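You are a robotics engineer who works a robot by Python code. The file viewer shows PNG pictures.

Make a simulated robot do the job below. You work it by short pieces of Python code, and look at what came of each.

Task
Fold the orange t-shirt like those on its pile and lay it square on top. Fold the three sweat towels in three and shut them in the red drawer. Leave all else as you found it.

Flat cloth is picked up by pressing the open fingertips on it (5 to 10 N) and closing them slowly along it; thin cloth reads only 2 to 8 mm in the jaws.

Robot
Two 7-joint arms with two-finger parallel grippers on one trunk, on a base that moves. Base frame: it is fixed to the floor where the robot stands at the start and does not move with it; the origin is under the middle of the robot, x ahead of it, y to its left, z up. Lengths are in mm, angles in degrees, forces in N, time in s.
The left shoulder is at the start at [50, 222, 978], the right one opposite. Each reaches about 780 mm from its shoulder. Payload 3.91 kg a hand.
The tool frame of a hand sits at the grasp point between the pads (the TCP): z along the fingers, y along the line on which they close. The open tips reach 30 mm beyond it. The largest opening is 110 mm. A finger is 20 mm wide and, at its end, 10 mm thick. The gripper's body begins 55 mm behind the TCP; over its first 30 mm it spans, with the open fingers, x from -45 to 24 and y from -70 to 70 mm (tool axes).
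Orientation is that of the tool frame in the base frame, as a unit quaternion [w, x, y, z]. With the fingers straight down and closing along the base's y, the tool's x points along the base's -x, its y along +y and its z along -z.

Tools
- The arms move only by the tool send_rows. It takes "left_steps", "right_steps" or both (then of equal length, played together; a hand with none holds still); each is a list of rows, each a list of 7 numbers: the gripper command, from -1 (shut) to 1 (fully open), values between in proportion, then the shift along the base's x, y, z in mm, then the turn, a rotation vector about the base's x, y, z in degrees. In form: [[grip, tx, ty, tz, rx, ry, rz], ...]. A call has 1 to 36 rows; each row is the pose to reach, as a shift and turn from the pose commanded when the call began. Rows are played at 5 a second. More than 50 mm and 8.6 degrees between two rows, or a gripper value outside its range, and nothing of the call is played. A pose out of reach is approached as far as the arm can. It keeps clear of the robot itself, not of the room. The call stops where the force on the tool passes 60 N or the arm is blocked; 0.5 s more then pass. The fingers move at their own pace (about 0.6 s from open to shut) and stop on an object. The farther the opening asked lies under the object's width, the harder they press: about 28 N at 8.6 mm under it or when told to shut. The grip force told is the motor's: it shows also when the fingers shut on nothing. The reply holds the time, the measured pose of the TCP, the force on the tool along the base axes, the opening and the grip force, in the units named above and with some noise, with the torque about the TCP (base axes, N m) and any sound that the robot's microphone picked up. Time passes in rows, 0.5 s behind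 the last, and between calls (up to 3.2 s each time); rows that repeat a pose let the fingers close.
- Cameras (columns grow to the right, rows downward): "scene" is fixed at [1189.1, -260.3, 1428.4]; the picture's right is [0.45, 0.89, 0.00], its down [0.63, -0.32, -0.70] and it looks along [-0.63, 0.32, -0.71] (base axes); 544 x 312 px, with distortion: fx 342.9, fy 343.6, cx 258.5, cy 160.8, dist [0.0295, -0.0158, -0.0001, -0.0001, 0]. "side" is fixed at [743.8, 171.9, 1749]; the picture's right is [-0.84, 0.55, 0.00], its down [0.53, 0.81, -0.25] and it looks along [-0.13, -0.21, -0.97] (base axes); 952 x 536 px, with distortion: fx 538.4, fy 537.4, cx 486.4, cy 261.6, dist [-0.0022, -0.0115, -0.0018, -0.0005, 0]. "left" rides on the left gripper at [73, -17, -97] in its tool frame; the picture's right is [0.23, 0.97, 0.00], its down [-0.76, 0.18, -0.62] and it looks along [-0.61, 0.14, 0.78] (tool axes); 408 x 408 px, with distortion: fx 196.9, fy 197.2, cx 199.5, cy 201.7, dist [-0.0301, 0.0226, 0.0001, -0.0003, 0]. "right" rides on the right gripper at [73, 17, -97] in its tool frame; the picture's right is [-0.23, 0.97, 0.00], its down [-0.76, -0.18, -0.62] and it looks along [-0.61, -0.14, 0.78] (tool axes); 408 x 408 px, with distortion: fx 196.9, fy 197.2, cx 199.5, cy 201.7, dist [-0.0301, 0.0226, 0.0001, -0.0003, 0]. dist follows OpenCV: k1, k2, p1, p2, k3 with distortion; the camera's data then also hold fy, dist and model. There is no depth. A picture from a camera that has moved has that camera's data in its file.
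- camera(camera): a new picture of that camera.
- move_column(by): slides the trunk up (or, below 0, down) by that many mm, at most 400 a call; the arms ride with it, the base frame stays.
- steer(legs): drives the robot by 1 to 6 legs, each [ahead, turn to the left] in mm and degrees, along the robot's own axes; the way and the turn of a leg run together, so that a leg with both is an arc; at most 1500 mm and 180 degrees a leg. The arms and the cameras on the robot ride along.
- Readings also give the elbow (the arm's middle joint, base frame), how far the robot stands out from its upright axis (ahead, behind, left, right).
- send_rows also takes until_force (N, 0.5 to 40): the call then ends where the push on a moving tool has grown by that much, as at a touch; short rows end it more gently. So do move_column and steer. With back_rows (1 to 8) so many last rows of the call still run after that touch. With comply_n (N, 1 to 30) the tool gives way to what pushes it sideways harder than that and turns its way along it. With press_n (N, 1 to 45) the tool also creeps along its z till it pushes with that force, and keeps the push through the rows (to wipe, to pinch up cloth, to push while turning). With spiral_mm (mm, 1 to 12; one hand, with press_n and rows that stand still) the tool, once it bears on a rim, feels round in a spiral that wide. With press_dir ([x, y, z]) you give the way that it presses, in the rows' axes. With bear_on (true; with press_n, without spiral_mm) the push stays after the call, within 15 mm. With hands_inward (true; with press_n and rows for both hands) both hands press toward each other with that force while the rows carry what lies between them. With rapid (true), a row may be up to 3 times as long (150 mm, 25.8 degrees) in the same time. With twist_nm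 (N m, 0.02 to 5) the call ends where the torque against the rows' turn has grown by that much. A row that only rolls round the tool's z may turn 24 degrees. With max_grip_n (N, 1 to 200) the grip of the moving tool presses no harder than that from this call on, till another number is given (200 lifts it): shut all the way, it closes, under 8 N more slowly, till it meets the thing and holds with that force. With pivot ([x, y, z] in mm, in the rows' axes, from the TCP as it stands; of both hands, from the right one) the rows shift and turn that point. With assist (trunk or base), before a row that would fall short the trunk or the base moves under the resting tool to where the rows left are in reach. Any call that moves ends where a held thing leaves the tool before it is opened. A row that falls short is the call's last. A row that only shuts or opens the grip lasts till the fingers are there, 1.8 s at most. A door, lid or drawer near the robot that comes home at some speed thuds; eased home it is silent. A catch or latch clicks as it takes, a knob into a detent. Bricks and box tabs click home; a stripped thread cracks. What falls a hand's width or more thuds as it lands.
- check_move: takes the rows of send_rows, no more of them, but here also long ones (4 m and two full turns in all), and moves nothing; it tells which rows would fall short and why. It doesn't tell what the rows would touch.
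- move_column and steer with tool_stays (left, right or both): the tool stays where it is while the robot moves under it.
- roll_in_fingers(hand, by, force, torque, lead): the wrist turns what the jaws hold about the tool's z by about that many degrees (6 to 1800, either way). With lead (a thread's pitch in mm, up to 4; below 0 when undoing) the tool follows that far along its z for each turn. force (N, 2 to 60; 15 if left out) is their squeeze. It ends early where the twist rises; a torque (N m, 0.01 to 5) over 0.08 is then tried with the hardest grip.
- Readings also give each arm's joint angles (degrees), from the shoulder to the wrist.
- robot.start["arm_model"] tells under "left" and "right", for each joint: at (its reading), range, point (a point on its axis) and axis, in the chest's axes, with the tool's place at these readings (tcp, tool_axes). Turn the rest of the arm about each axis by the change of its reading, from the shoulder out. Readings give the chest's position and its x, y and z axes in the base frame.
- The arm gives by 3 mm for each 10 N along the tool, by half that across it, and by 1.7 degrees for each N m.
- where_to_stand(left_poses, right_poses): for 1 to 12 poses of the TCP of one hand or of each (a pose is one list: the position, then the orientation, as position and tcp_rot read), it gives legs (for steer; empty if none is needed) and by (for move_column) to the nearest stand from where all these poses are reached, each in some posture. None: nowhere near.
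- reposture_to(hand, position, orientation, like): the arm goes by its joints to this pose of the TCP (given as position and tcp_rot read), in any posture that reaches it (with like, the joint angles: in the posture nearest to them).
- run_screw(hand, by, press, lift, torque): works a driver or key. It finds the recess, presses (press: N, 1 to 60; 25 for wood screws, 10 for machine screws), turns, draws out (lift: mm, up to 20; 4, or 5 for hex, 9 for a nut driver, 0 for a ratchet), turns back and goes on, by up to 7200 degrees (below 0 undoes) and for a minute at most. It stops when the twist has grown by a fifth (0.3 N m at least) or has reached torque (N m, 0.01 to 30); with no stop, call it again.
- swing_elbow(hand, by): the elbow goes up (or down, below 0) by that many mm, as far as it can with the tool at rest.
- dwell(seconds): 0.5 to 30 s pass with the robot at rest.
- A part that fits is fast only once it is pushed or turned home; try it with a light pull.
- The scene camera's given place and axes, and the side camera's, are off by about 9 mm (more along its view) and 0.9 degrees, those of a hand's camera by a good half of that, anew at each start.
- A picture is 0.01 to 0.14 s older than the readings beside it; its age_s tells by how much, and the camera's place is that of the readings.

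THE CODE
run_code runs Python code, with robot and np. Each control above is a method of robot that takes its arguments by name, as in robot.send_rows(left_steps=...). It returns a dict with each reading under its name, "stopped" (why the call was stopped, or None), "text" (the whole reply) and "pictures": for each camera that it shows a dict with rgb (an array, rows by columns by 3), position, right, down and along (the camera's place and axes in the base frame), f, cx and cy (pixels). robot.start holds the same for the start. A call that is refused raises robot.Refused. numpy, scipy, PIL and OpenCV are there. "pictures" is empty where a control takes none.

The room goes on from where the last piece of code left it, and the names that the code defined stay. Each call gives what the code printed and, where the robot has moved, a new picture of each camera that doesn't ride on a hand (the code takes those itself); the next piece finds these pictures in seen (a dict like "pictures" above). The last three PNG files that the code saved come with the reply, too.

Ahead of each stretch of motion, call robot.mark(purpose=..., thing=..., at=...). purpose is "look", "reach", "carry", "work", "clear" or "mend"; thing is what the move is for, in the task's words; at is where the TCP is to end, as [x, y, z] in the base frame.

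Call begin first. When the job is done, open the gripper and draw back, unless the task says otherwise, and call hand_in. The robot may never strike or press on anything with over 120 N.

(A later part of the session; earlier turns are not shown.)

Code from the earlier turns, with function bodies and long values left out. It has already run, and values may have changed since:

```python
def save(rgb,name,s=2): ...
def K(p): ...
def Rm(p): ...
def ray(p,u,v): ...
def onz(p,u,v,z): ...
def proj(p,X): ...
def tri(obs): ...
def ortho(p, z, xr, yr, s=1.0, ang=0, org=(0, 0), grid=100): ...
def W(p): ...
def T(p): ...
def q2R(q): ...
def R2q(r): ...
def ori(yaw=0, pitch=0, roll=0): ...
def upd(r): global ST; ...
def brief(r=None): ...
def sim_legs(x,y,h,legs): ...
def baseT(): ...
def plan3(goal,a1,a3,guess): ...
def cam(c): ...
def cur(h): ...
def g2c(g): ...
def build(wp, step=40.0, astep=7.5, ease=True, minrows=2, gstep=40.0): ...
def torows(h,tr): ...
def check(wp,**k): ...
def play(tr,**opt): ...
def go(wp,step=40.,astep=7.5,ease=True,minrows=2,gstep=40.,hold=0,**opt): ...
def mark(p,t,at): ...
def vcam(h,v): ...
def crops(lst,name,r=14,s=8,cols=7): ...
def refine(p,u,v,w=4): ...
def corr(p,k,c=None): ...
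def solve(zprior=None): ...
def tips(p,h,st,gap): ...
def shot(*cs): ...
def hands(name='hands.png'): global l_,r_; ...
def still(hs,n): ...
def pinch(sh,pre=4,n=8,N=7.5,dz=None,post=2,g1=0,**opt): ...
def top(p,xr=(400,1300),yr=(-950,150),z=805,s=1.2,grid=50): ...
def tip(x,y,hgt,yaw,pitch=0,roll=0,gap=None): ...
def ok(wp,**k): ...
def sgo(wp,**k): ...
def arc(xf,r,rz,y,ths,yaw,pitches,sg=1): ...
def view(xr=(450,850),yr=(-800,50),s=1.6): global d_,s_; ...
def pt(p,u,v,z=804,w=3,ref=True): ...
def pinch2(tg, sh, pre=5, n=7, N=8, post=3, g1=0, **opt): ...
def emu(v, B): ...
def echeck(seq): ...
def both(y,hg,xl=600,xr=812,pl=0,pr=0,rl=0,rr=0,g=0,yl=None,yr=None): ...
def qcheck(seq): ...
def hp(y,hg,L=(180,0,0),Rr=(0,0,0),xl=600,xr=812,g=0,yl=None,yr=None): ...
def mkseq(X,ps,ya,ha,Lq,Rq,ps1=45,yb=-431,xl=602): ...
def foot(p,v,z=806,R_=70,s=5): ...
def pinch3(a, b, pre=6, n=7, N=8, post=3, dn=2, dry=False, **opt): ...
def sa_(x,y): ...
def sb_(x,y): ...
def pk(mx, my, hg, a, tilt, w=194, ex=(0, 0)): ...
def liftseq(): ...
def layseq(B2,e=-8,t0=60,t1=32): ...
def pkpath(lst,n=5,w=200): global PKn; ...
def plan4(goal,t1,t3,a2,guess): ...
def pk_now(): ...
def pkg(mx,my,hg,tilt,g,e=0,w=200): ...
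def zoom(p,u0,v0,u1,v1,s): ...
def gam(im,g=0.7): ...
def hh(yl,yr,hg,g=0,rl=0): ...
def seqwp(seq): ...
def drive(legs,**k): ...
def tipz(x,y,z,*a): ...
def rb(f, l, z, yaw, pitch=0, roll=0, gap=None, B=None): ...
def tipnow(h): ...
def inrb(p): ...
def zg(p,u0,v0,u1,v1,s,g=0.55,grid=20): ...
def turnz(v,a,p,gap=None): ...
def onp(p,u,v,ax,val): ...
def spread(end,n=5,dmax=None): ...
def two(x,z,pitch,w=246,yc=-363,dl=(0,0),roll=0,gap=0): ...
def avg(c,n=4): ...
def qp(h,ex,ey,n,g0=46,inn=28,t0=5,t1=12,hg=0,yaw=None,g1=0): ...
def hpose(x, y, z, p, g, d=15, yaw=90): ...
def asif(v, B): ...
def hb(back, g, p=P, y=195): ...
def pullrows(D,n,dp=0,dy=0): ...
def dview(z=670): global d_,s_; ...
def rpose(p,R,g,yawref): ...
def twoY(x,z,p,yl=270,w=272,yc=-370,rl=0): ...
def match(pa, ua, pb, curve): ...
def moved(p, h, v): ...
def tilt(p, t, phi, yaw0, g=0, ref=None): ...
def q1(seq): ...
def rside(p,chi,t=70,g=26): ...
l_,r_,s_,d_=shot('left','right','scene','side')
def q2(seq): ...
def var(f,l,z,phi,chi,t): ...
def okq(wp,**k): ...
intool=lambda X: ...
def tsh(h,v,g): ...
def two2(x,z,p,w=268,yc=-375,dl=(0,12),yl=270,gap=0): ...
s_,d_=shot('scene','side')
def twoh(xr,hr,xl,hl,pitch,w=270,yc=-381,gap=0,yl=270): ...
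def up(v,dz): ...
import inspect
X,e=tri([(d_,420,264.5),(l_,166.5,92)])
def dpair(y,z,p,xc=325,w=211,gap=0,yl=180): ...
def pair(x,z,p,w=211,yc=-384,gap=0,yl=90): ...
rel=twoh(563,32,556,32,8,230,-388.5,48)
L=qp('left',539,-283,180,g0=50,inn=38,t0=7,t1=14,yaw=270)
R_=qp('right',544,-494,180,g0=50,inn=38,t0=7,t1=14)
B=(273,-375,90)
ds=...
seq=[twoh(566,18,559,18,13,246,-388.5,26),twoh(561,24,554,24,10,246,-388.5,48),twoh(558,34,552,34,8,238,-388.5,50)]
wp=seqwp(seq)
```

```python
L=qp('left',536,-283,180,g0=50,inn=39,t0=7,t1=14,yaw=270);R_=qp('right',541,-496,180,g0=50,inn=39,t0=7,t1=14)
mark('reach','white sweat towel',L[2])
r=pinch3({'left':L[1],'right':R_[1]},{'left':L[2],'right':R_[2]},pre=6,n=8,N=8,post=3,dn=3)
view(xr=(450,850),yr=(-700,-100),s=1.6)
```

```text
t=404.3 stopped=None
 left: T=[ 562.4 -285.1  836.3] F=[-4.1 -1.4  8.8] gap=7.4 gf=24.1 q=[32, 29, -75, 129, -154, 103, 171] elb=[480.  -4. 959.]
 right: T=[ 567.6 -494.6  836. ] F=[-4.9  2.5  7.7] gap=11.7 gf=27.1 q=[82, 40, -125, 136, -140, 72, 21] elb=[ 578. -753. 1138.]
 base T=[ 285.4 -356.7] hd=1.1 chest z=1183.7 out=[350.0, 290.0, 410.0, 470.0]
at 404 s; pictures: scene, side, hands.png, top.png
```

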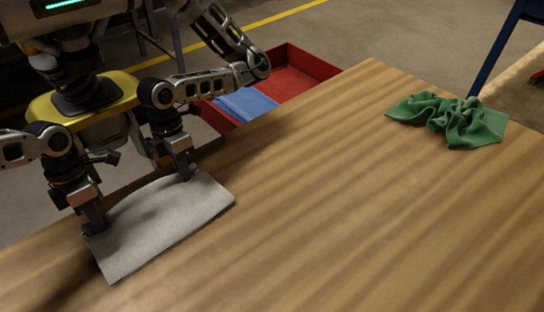

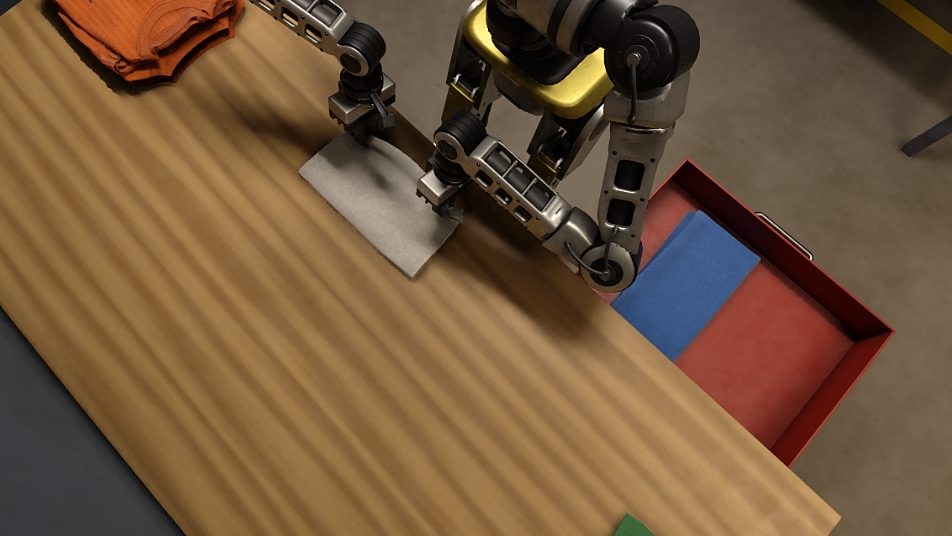

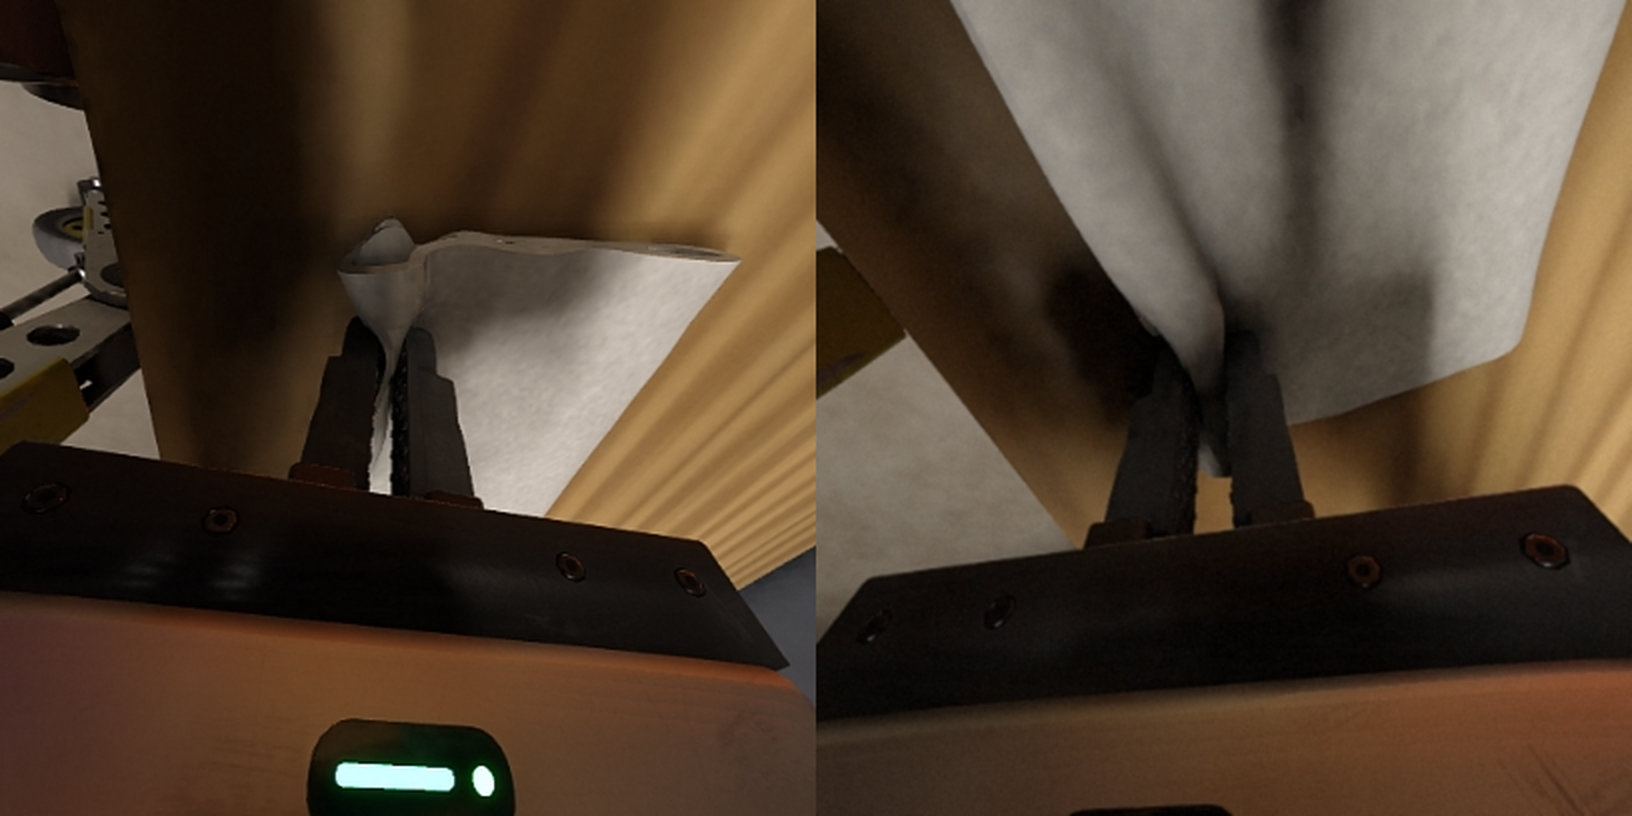

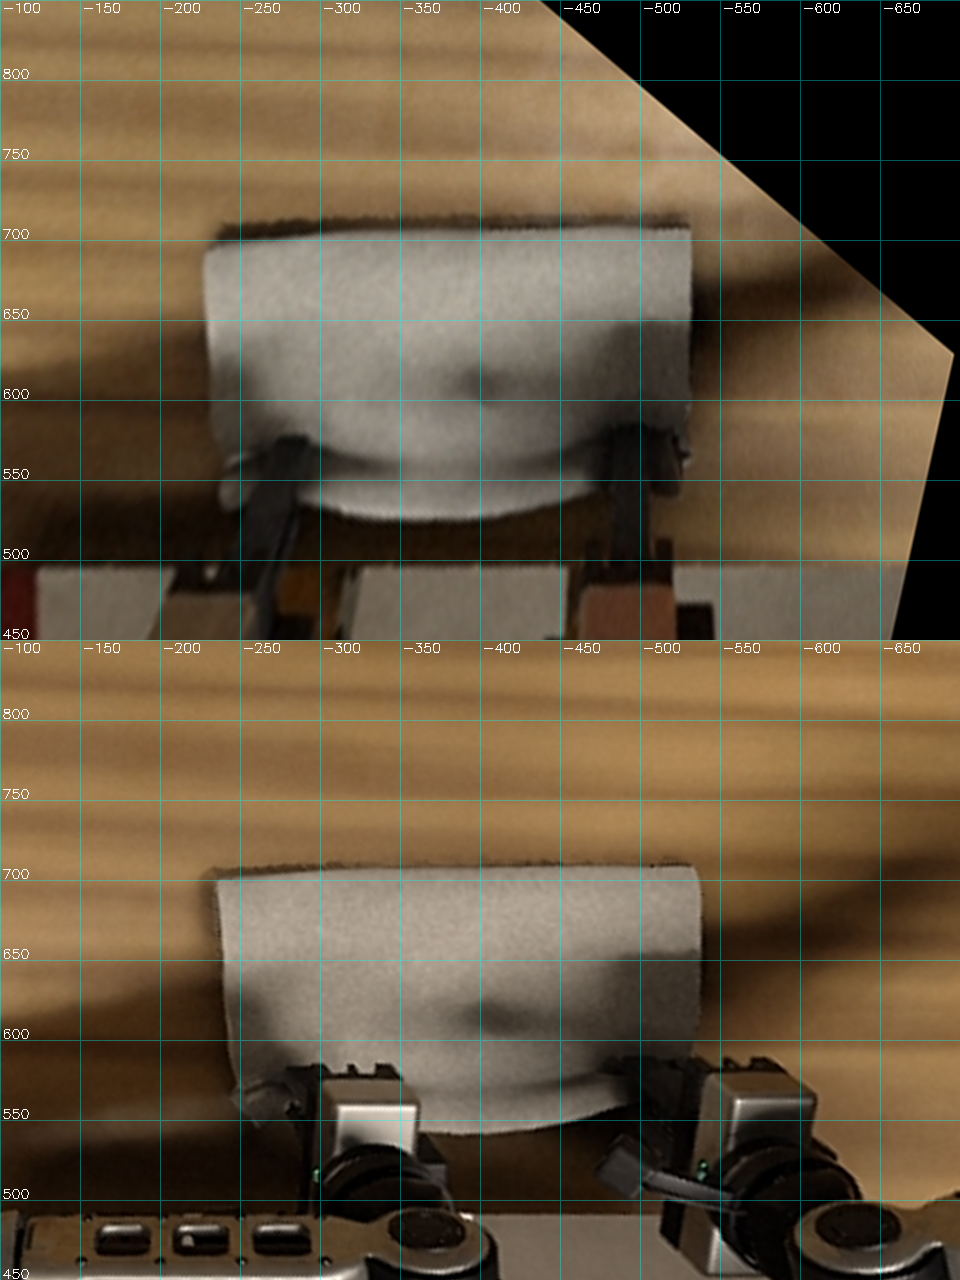

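```python
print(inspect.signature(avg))
la=avg('left',4);ra=avg('right',4)
save(np.hstack([zg(la,150,90,260,220,7,0.55,20),zg(ra,140,120,250,250,7,0.5,20)]),'z.png',1)
brief()
```

```text
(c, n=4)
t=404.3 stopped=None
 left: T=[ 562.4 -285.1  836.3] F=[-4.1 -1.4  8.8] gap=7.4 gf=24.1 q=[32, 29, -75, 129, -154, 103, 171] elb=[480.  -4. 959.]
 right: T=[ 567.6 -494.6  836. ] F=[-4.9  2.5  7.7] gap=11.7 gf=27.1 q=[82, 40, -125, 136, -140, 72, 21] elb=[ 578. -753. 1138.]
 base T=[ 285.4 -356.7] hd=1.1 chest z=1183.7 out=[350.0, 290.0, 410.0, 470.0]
at 404 s; pictures: z.png
```

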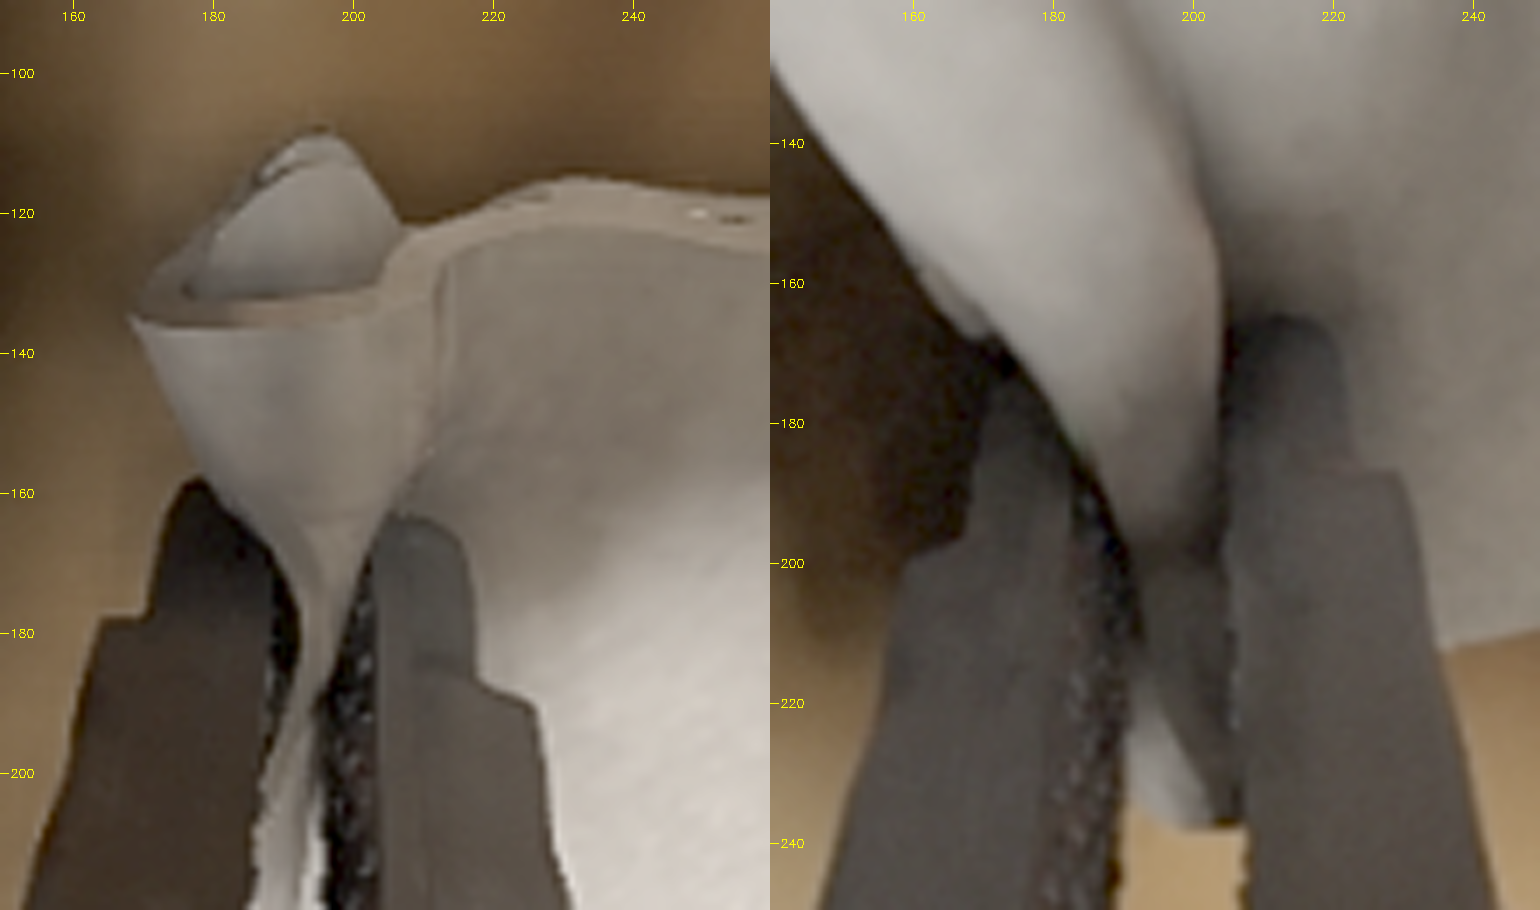

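```python
print(tipnow('left'),tipnow('right'))
seq=[twoh(579,22,574,22,13,211,-390),twoh(612,80,610,80,10,213,-390)]
wp=seqwp(seq)
mark('carry','white sweat towel',seq[-1]['left'])
r=sgo(wp,step=22)
view(xr=(450,850),yr=(-700,-100),s=1.6)
```

```text
[ 569.7 -285.4  807.2] [ 575.  -494.4  806.9]
5 rows: every row is in reach
t=405.7 stopped=None
 left: T=[ 606.6 -282.4  908.6] F=[-1.  0. -3.] gap=6.7 gf=23.0 q=[42, 24, -63, 127, -137, 115, 168] elb=[522. -25. 980.]
 right: T=[ 608.7 -497.4  908.8] F=[-2.3  1.5 -0.4] gap=10.8 gf=24.3 q=[96, 44, -117, 134, -114, 71, 7] elb=[ 570. -768. 1196.]
 base T=[ 285.4 -356.7] hd=1.1 chest z=1182.5 out=[370.0, 290.0, 400.0, 480.0]
at 406 s; pictures: scene, side, hands.png, top.png
```

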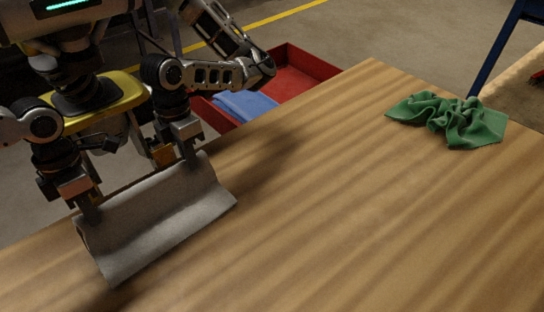

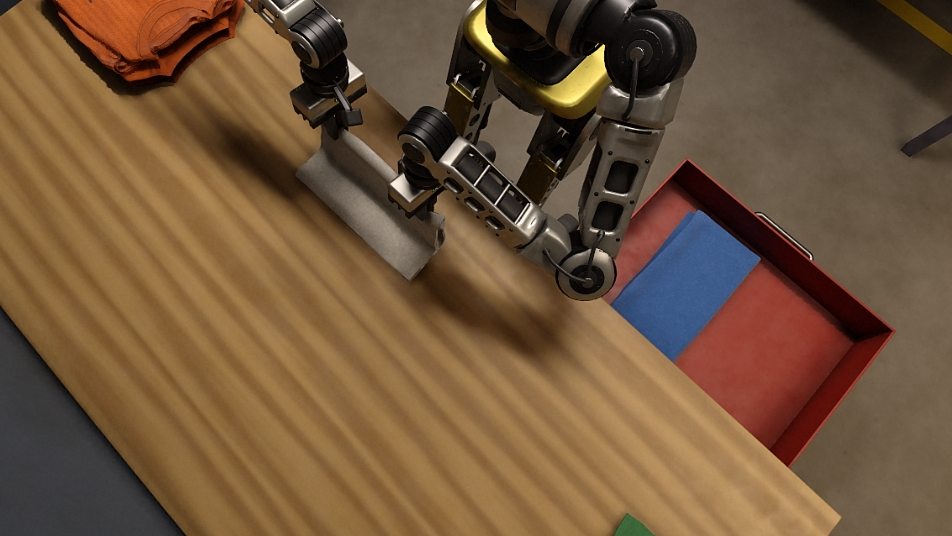

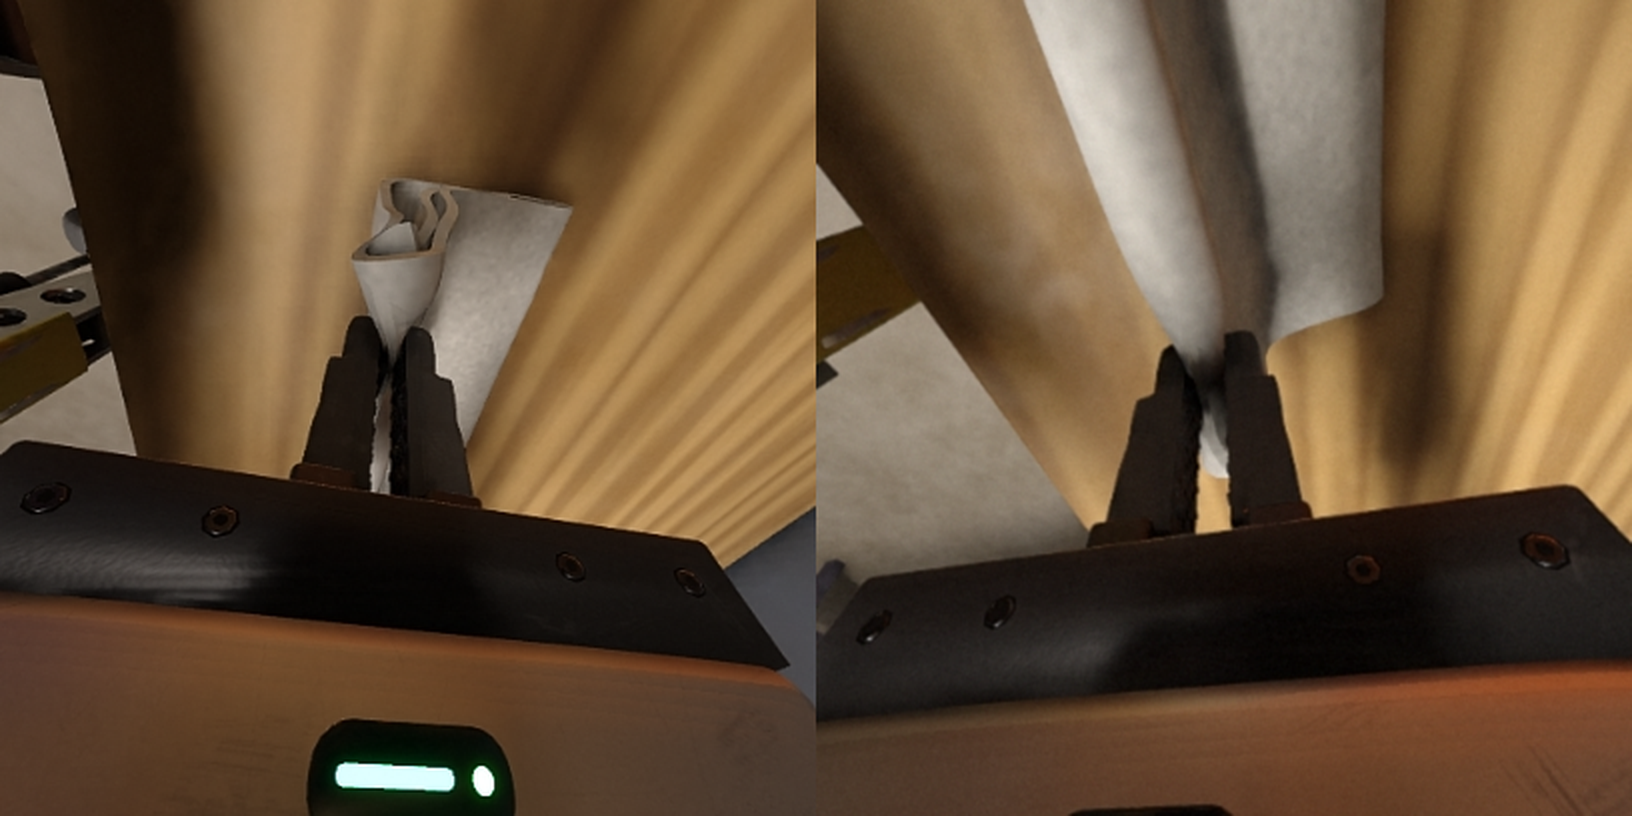

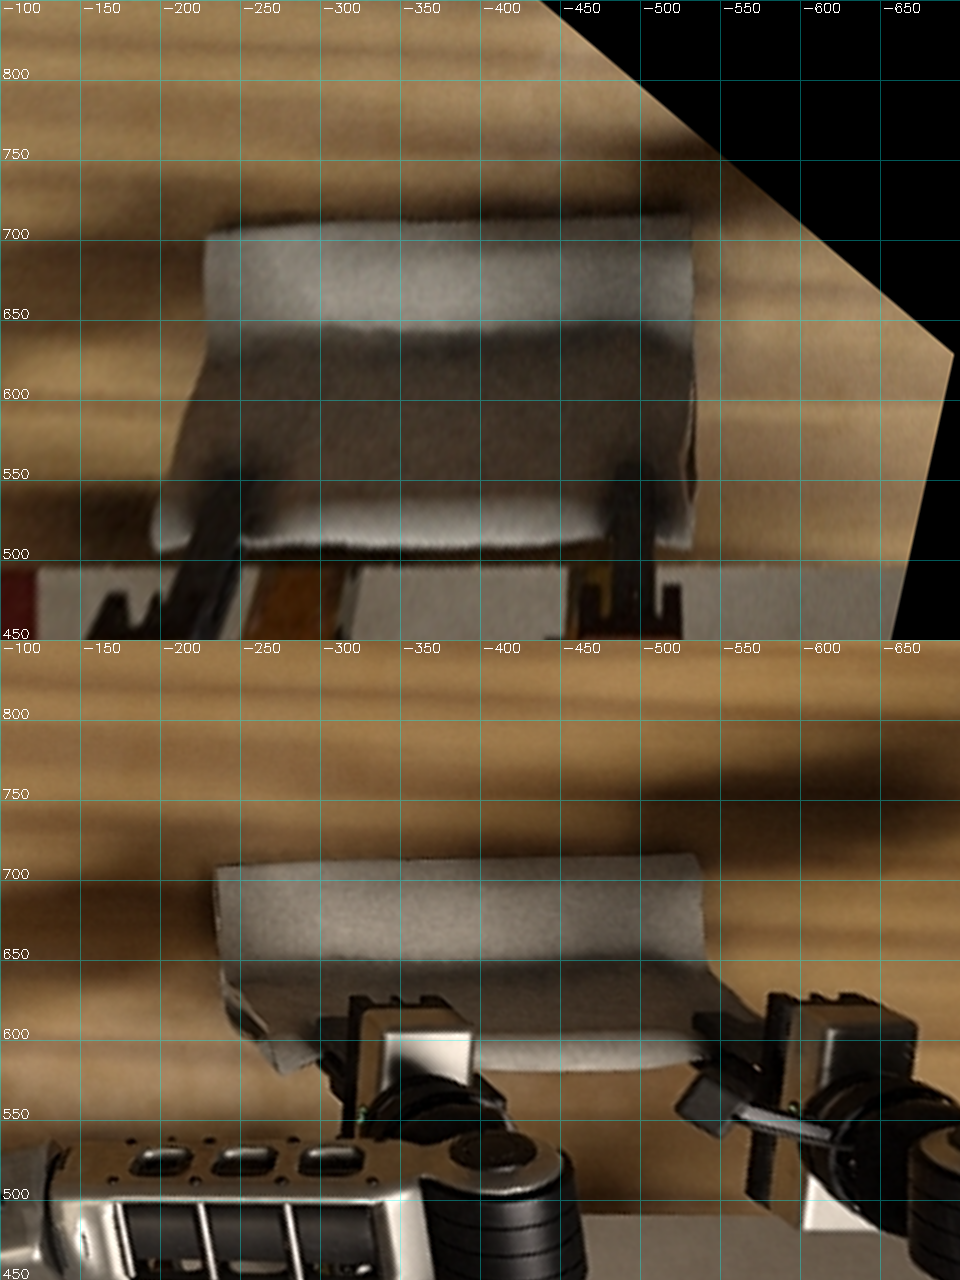

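```python
z1=zg(avg('left',4),160,80,260,190,7,0.6,20)
seq=[twoh(662,150,660,150,7,213,-390),pair(715,1020,4,w=213,yc=-388,yl=270)]
wp=seqwp(seq)
mark('carry','white sweat towel',seq[-1]['left'])
r=sgo(wp,step=32)
hands();d_,s_=shot('side','scene')
save(np.hstack([z1,zg(avg('left',4),160,60,260,170,7,0.6,20)]),'z.png',1)
save(zg(avg('scene',4),50,90,280,290,4,0.6,20),'z2.png',1)
```

```text
7 rows: every row is in reach
t=407.9 stopped=None
 left: T=[ 713.  -280.7 1049.4] F=[ 1.2 -0.6 -2.4] gap=6.7 gf=22.0 q=[80, 24, -68, 102, -99, 108, 163] elb=[ 607.  -24. 1145.]
 right: T=[ 713.  -494.5 1049.9] F=[-0.7  1.6 -0.9] gap=10.8 gf=24.7 q=[110, 40, -104, 109, -80, 83, -22] elb=[ 571. -750. 1262.]
 base T=[ 285.4 -356.7] hd=1.1 chest z=1183.9 out=[480.0, 290.0, 390.0, 460.0]
at 410 s; pictures: scene, side, hands.png, z.png, z2.png
```

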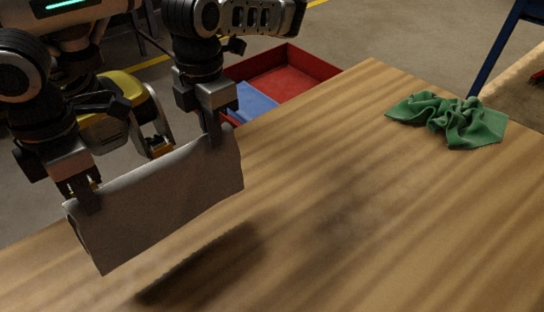

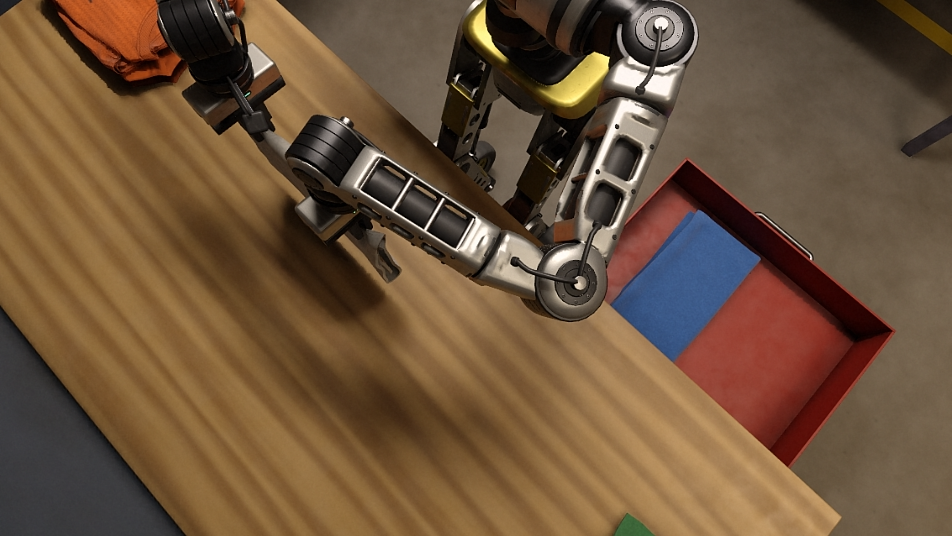

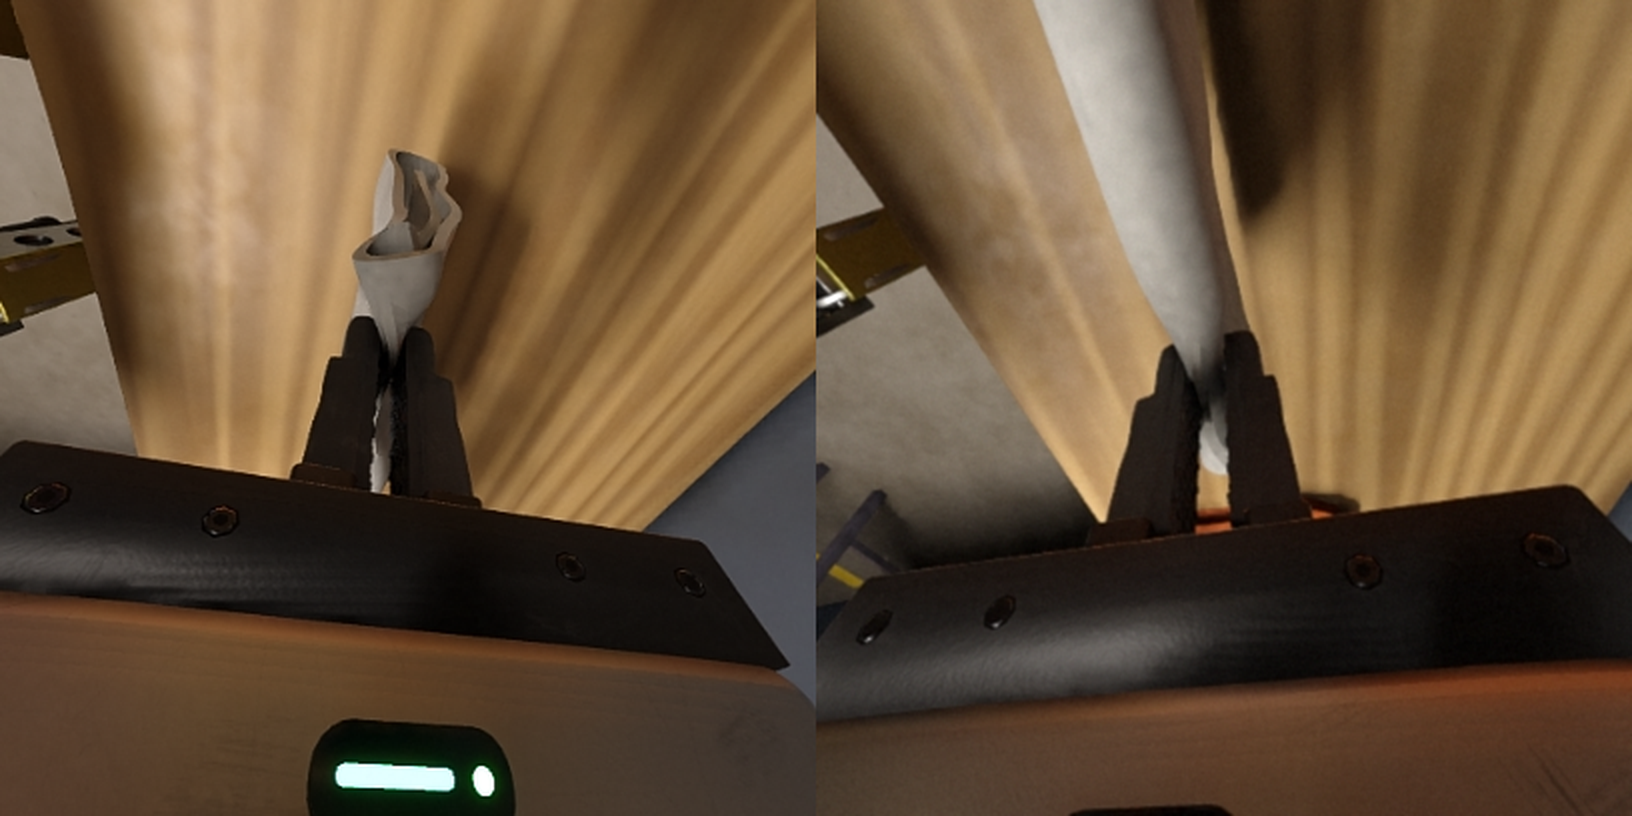

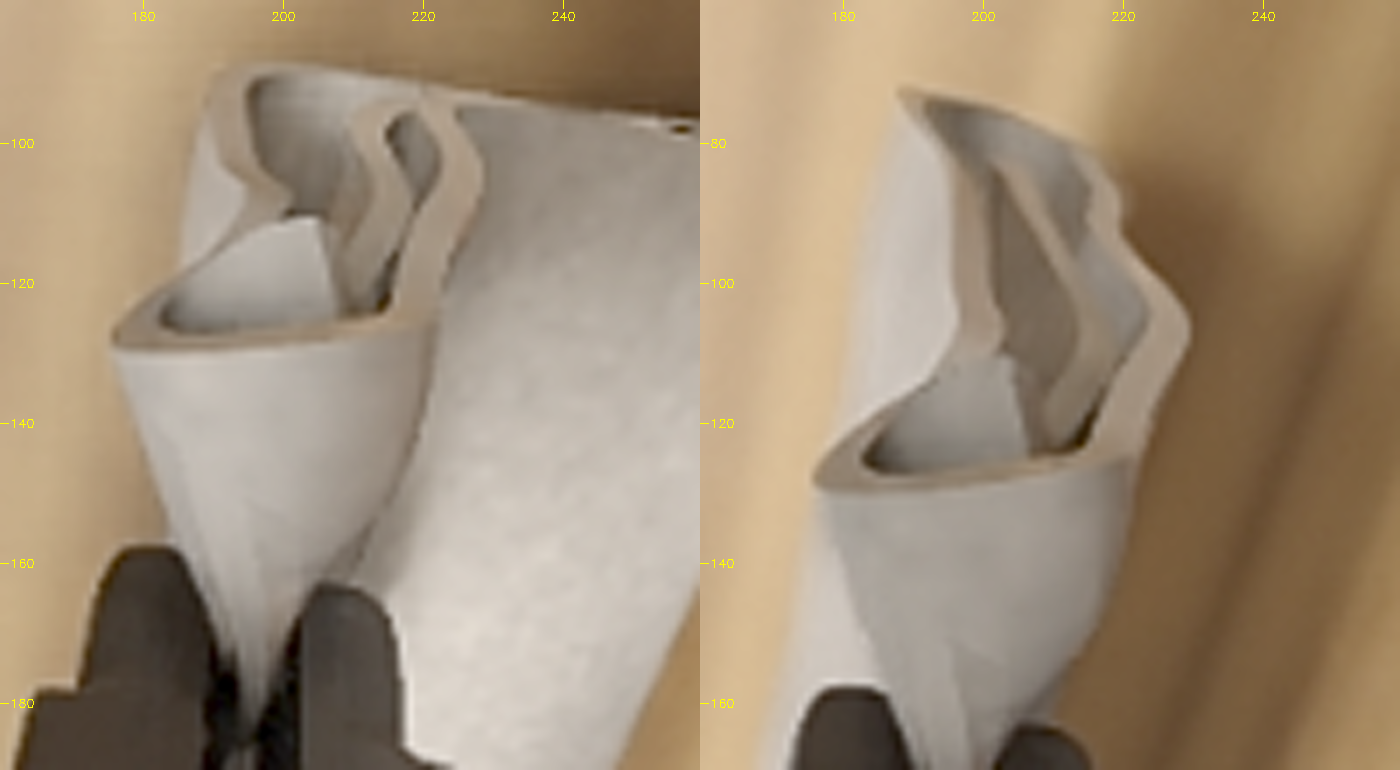

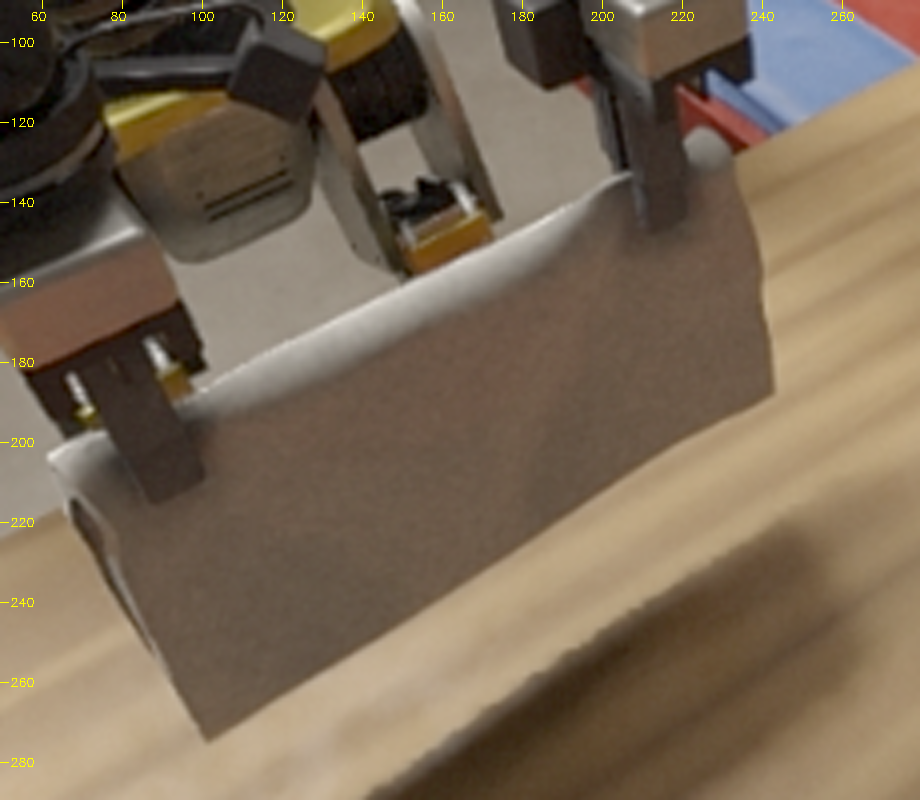

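```python
for uv in [(243,188),(101.5,275),(225,122),(61,203)]:
    print(uv,[np.round(onp(s_,*uv,0,x)) for x in (705,715,725)])
d_=avg('side',4);s_=avg('scene',4)
save(np.hstack([top(d_,xr=(100,560),yr=(-60,300),z=685,s=2),top(s_,xr=(100,560),yr=(-60,300),z=685,s=2)]),'top.png',1)
```

```text
(243, 188) [array([ 705., -212.,  838.]), array([ 715., -220.,  853.]), array([ 725., -227.,  868.])]
(101.5, 275) [array([ 705., -533.,  844.]), array([ 715., -533.,  858.]), array([ 725., -532.,  873.])]
(225, 122) [array([ 705., -246., 1043.]), array([ 715., -253., 1052.]), array([ 725., -259., 1062.])]
(61, 203) [array([ 705., -525., 1044.]), array([ 715., -525., 1053.]), array([ 725., -525., 1063.])]
at 411 s; pictures: top.png
```

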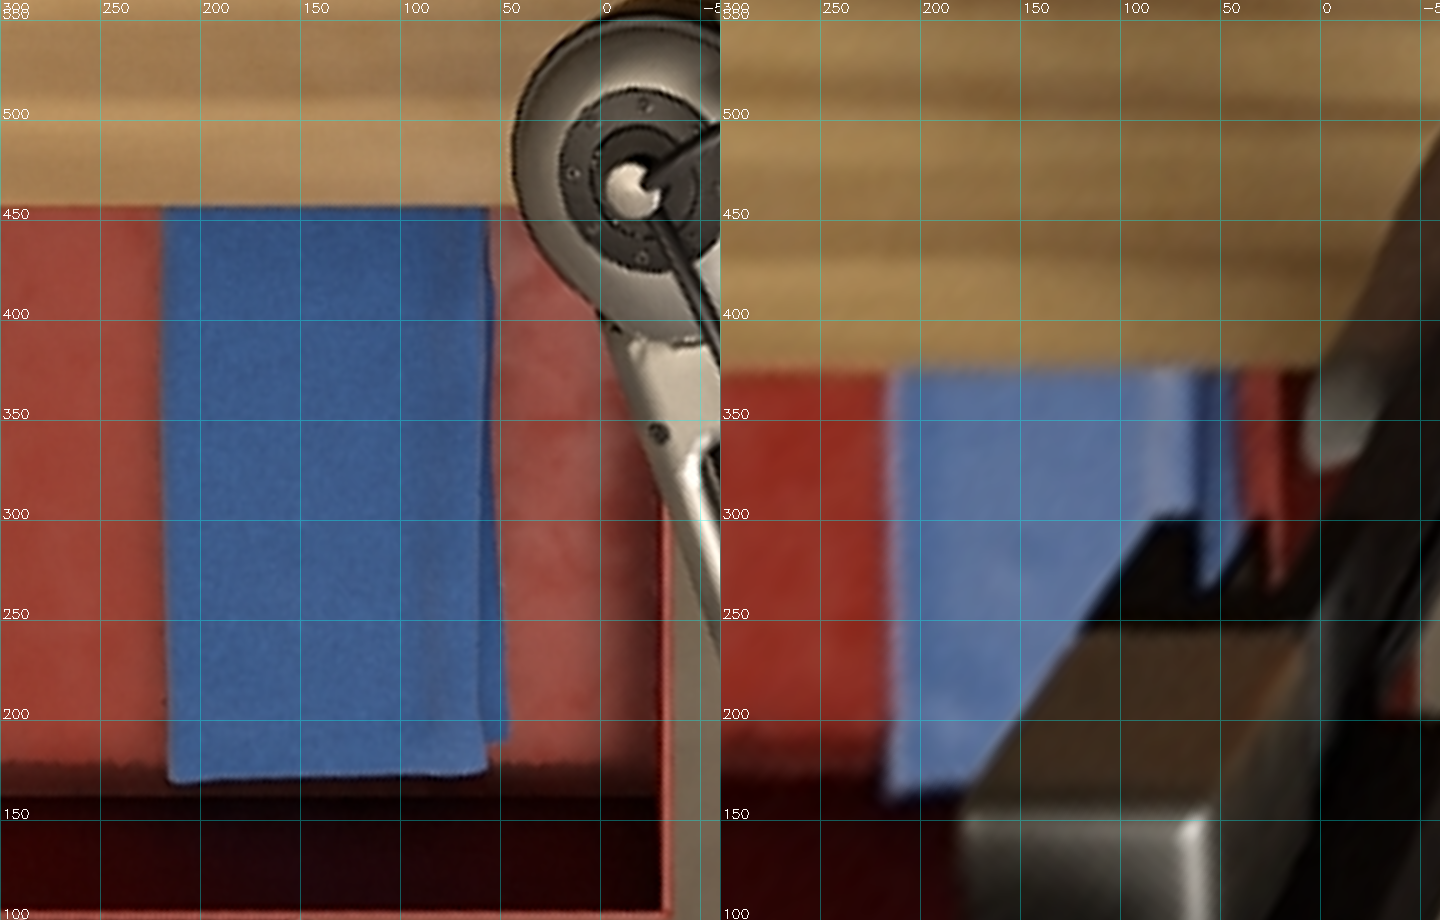

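```python
mark('carry','white sweat towel',tipz(220,55,1020,0))
r=drive([[-24,90-baseT()[2]]])
print(cur('left'),cur('right'))
dview(685)
```

```text
t=415.6 stopped=None
 left: T=[ 210.    55.6 1048.9] F=[-1.2  1.9 -1.6] gap=6.6 gf=22.3 q=[80, 24, -68, 102, -99, 108, 163] elb=[ -50.  -41. 1144.]
 right: T=[ 423.5   48.9 1049.6] F=[-0.2 -0.1  0.7] gap=8.6 gf=18.0 q=[110, 40, -104, 109, -80, 83, -23] elb=[ 674. -101. 1262.]
 base T=[ 267.9 -373.4] hd=88.8 chest z=1183.9 out=[480.0, 290.0, 390.0, 460.0]
[ 210.    55.6 1048.9  358.1    0.2    3.6    0. ] [ 423.5   48.9 1049.6   -1.3    0.6    3.9    0. ]
at 417 s; pictures: scene, side, hands.png, a.png
```

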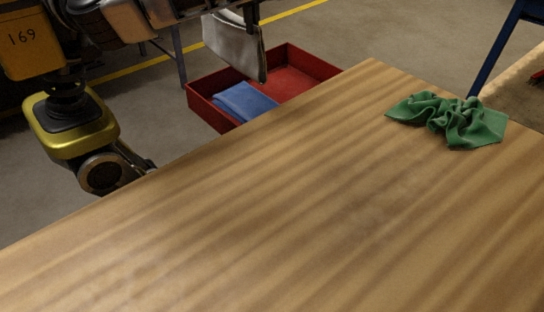

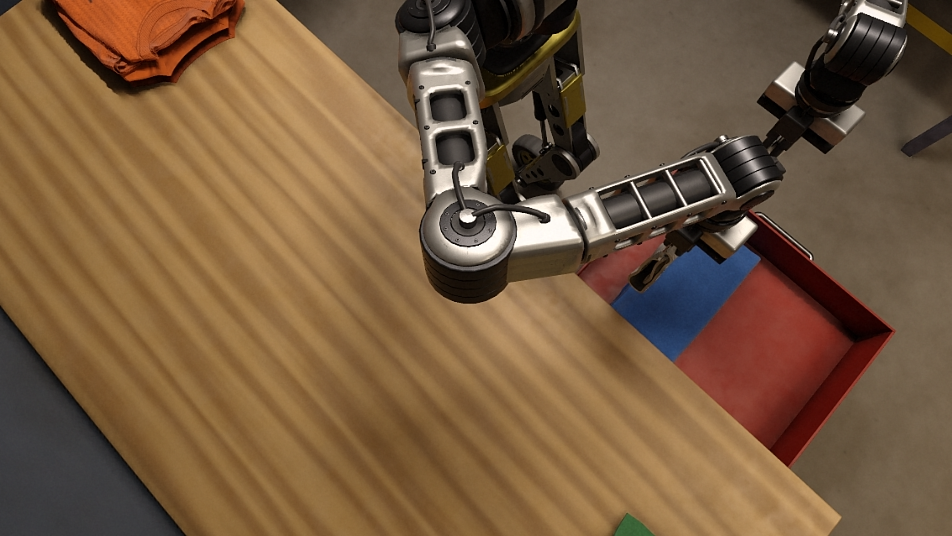

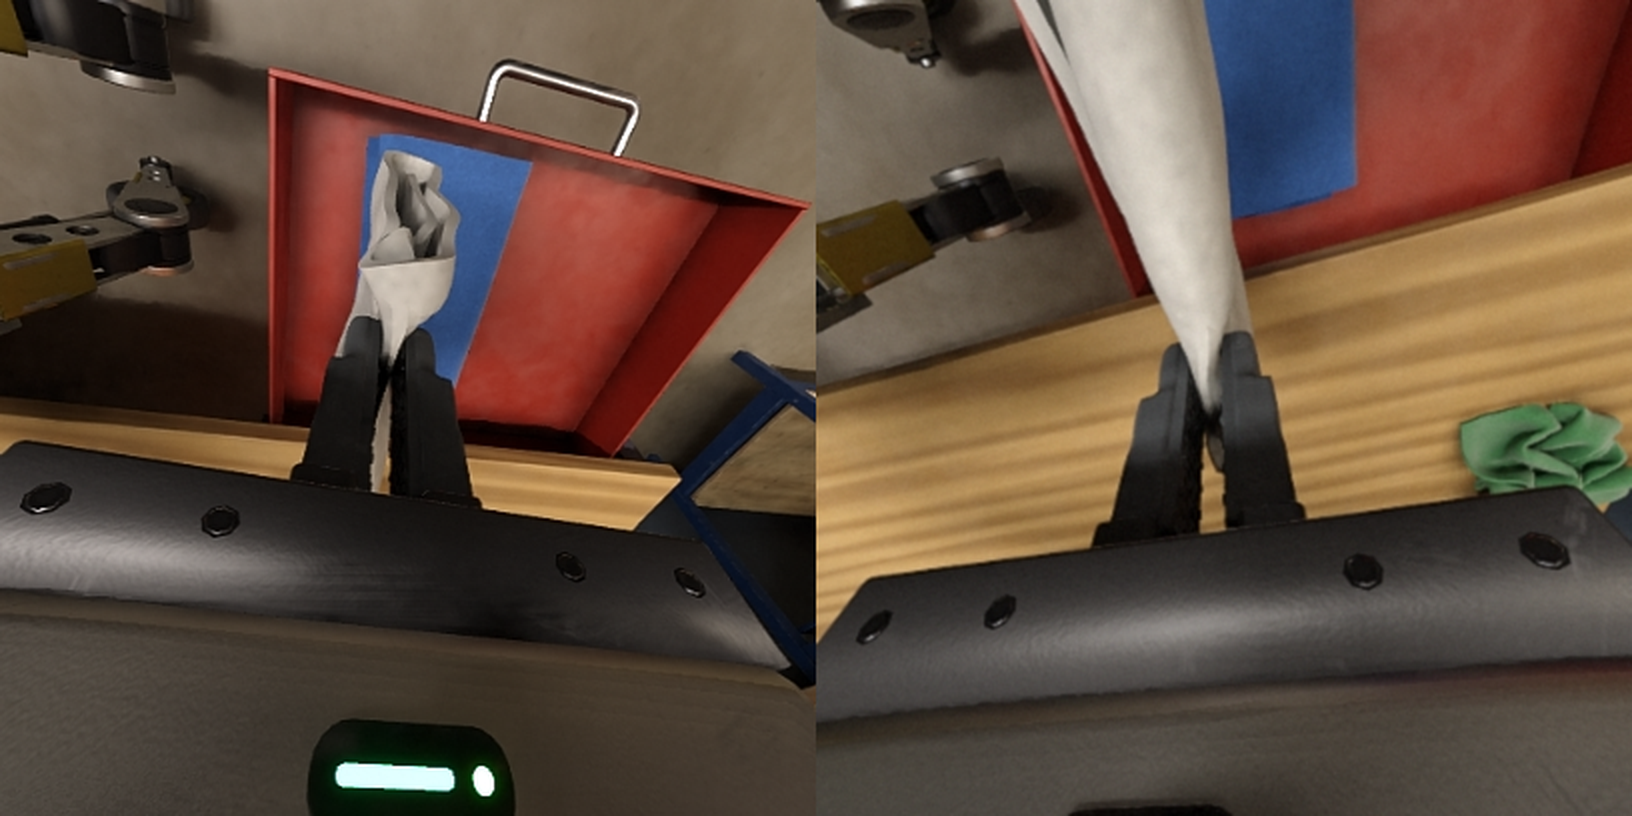

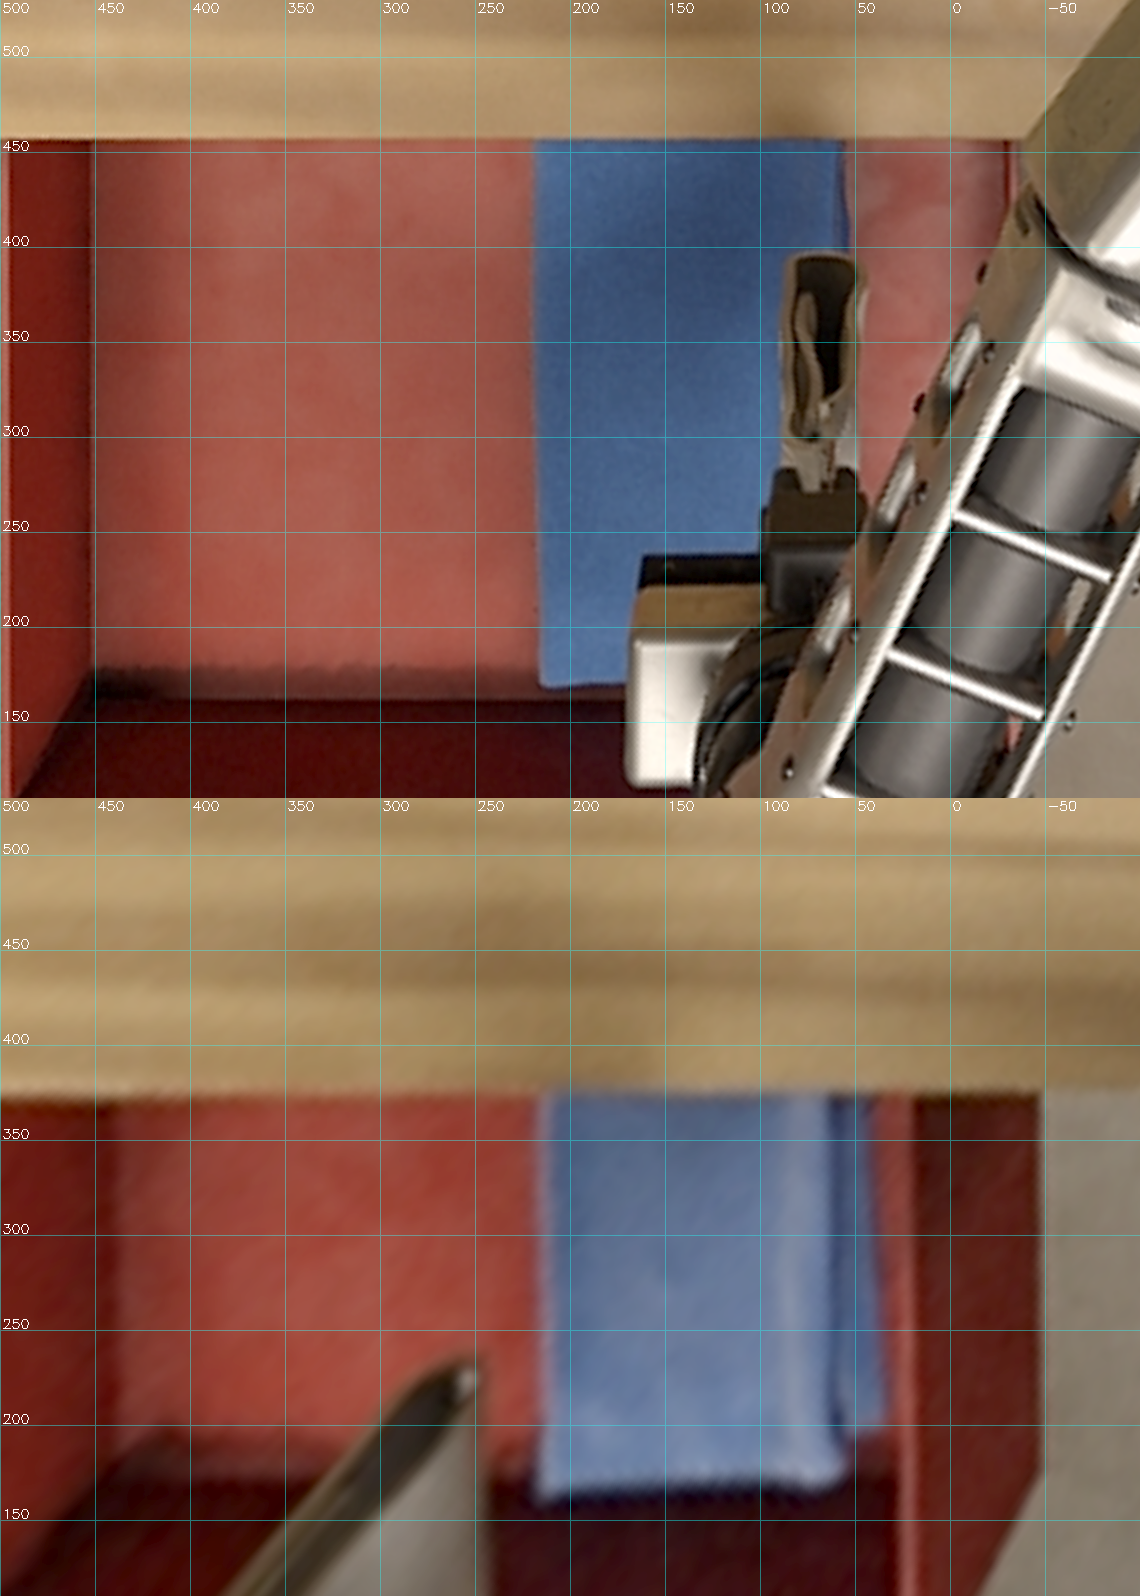

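```python
ra=avg('right',4);la=avg('left',4);s_=avg('scene',6);d_=avg('side',4)
save(np.hstack([zg(ra,80,0,260,260,4,0.8,20),zg(la,150,60,260,320,4,0.7,20)]),'z.png',1)
save(np.hstack([zg(s_,185,0,290,110,7,0.6,20),zg(d_,615,200,725,310,7,0.6,20)]),'z2.png',1)
brief()
```

```text
t=415.6 stopped=None
 left: T=[ 210.    55.6 1048.9] F=[-1.2  1.9 -1.6] gap=6.6 gf=22.3 q=[80, 24, -68, 102, -99, 108, 163] elb=[ -50.  -41. 1144.]
 right: T=[ 423.5   48.9 1049.6] F=[-0.2 -0.1  0.7] gap=8.6 gf=18.0 q=[110, 40, -104, 109, -80, 83, -23] elb=[ 674. -101. 1262.]
 base T=[ 267.9 -373.4] hd=88.8 chest z=1183.9 out=[480.0, 290.0, 390.0, 460.0]
at 417 s; pictures: z.png, z2.png
```

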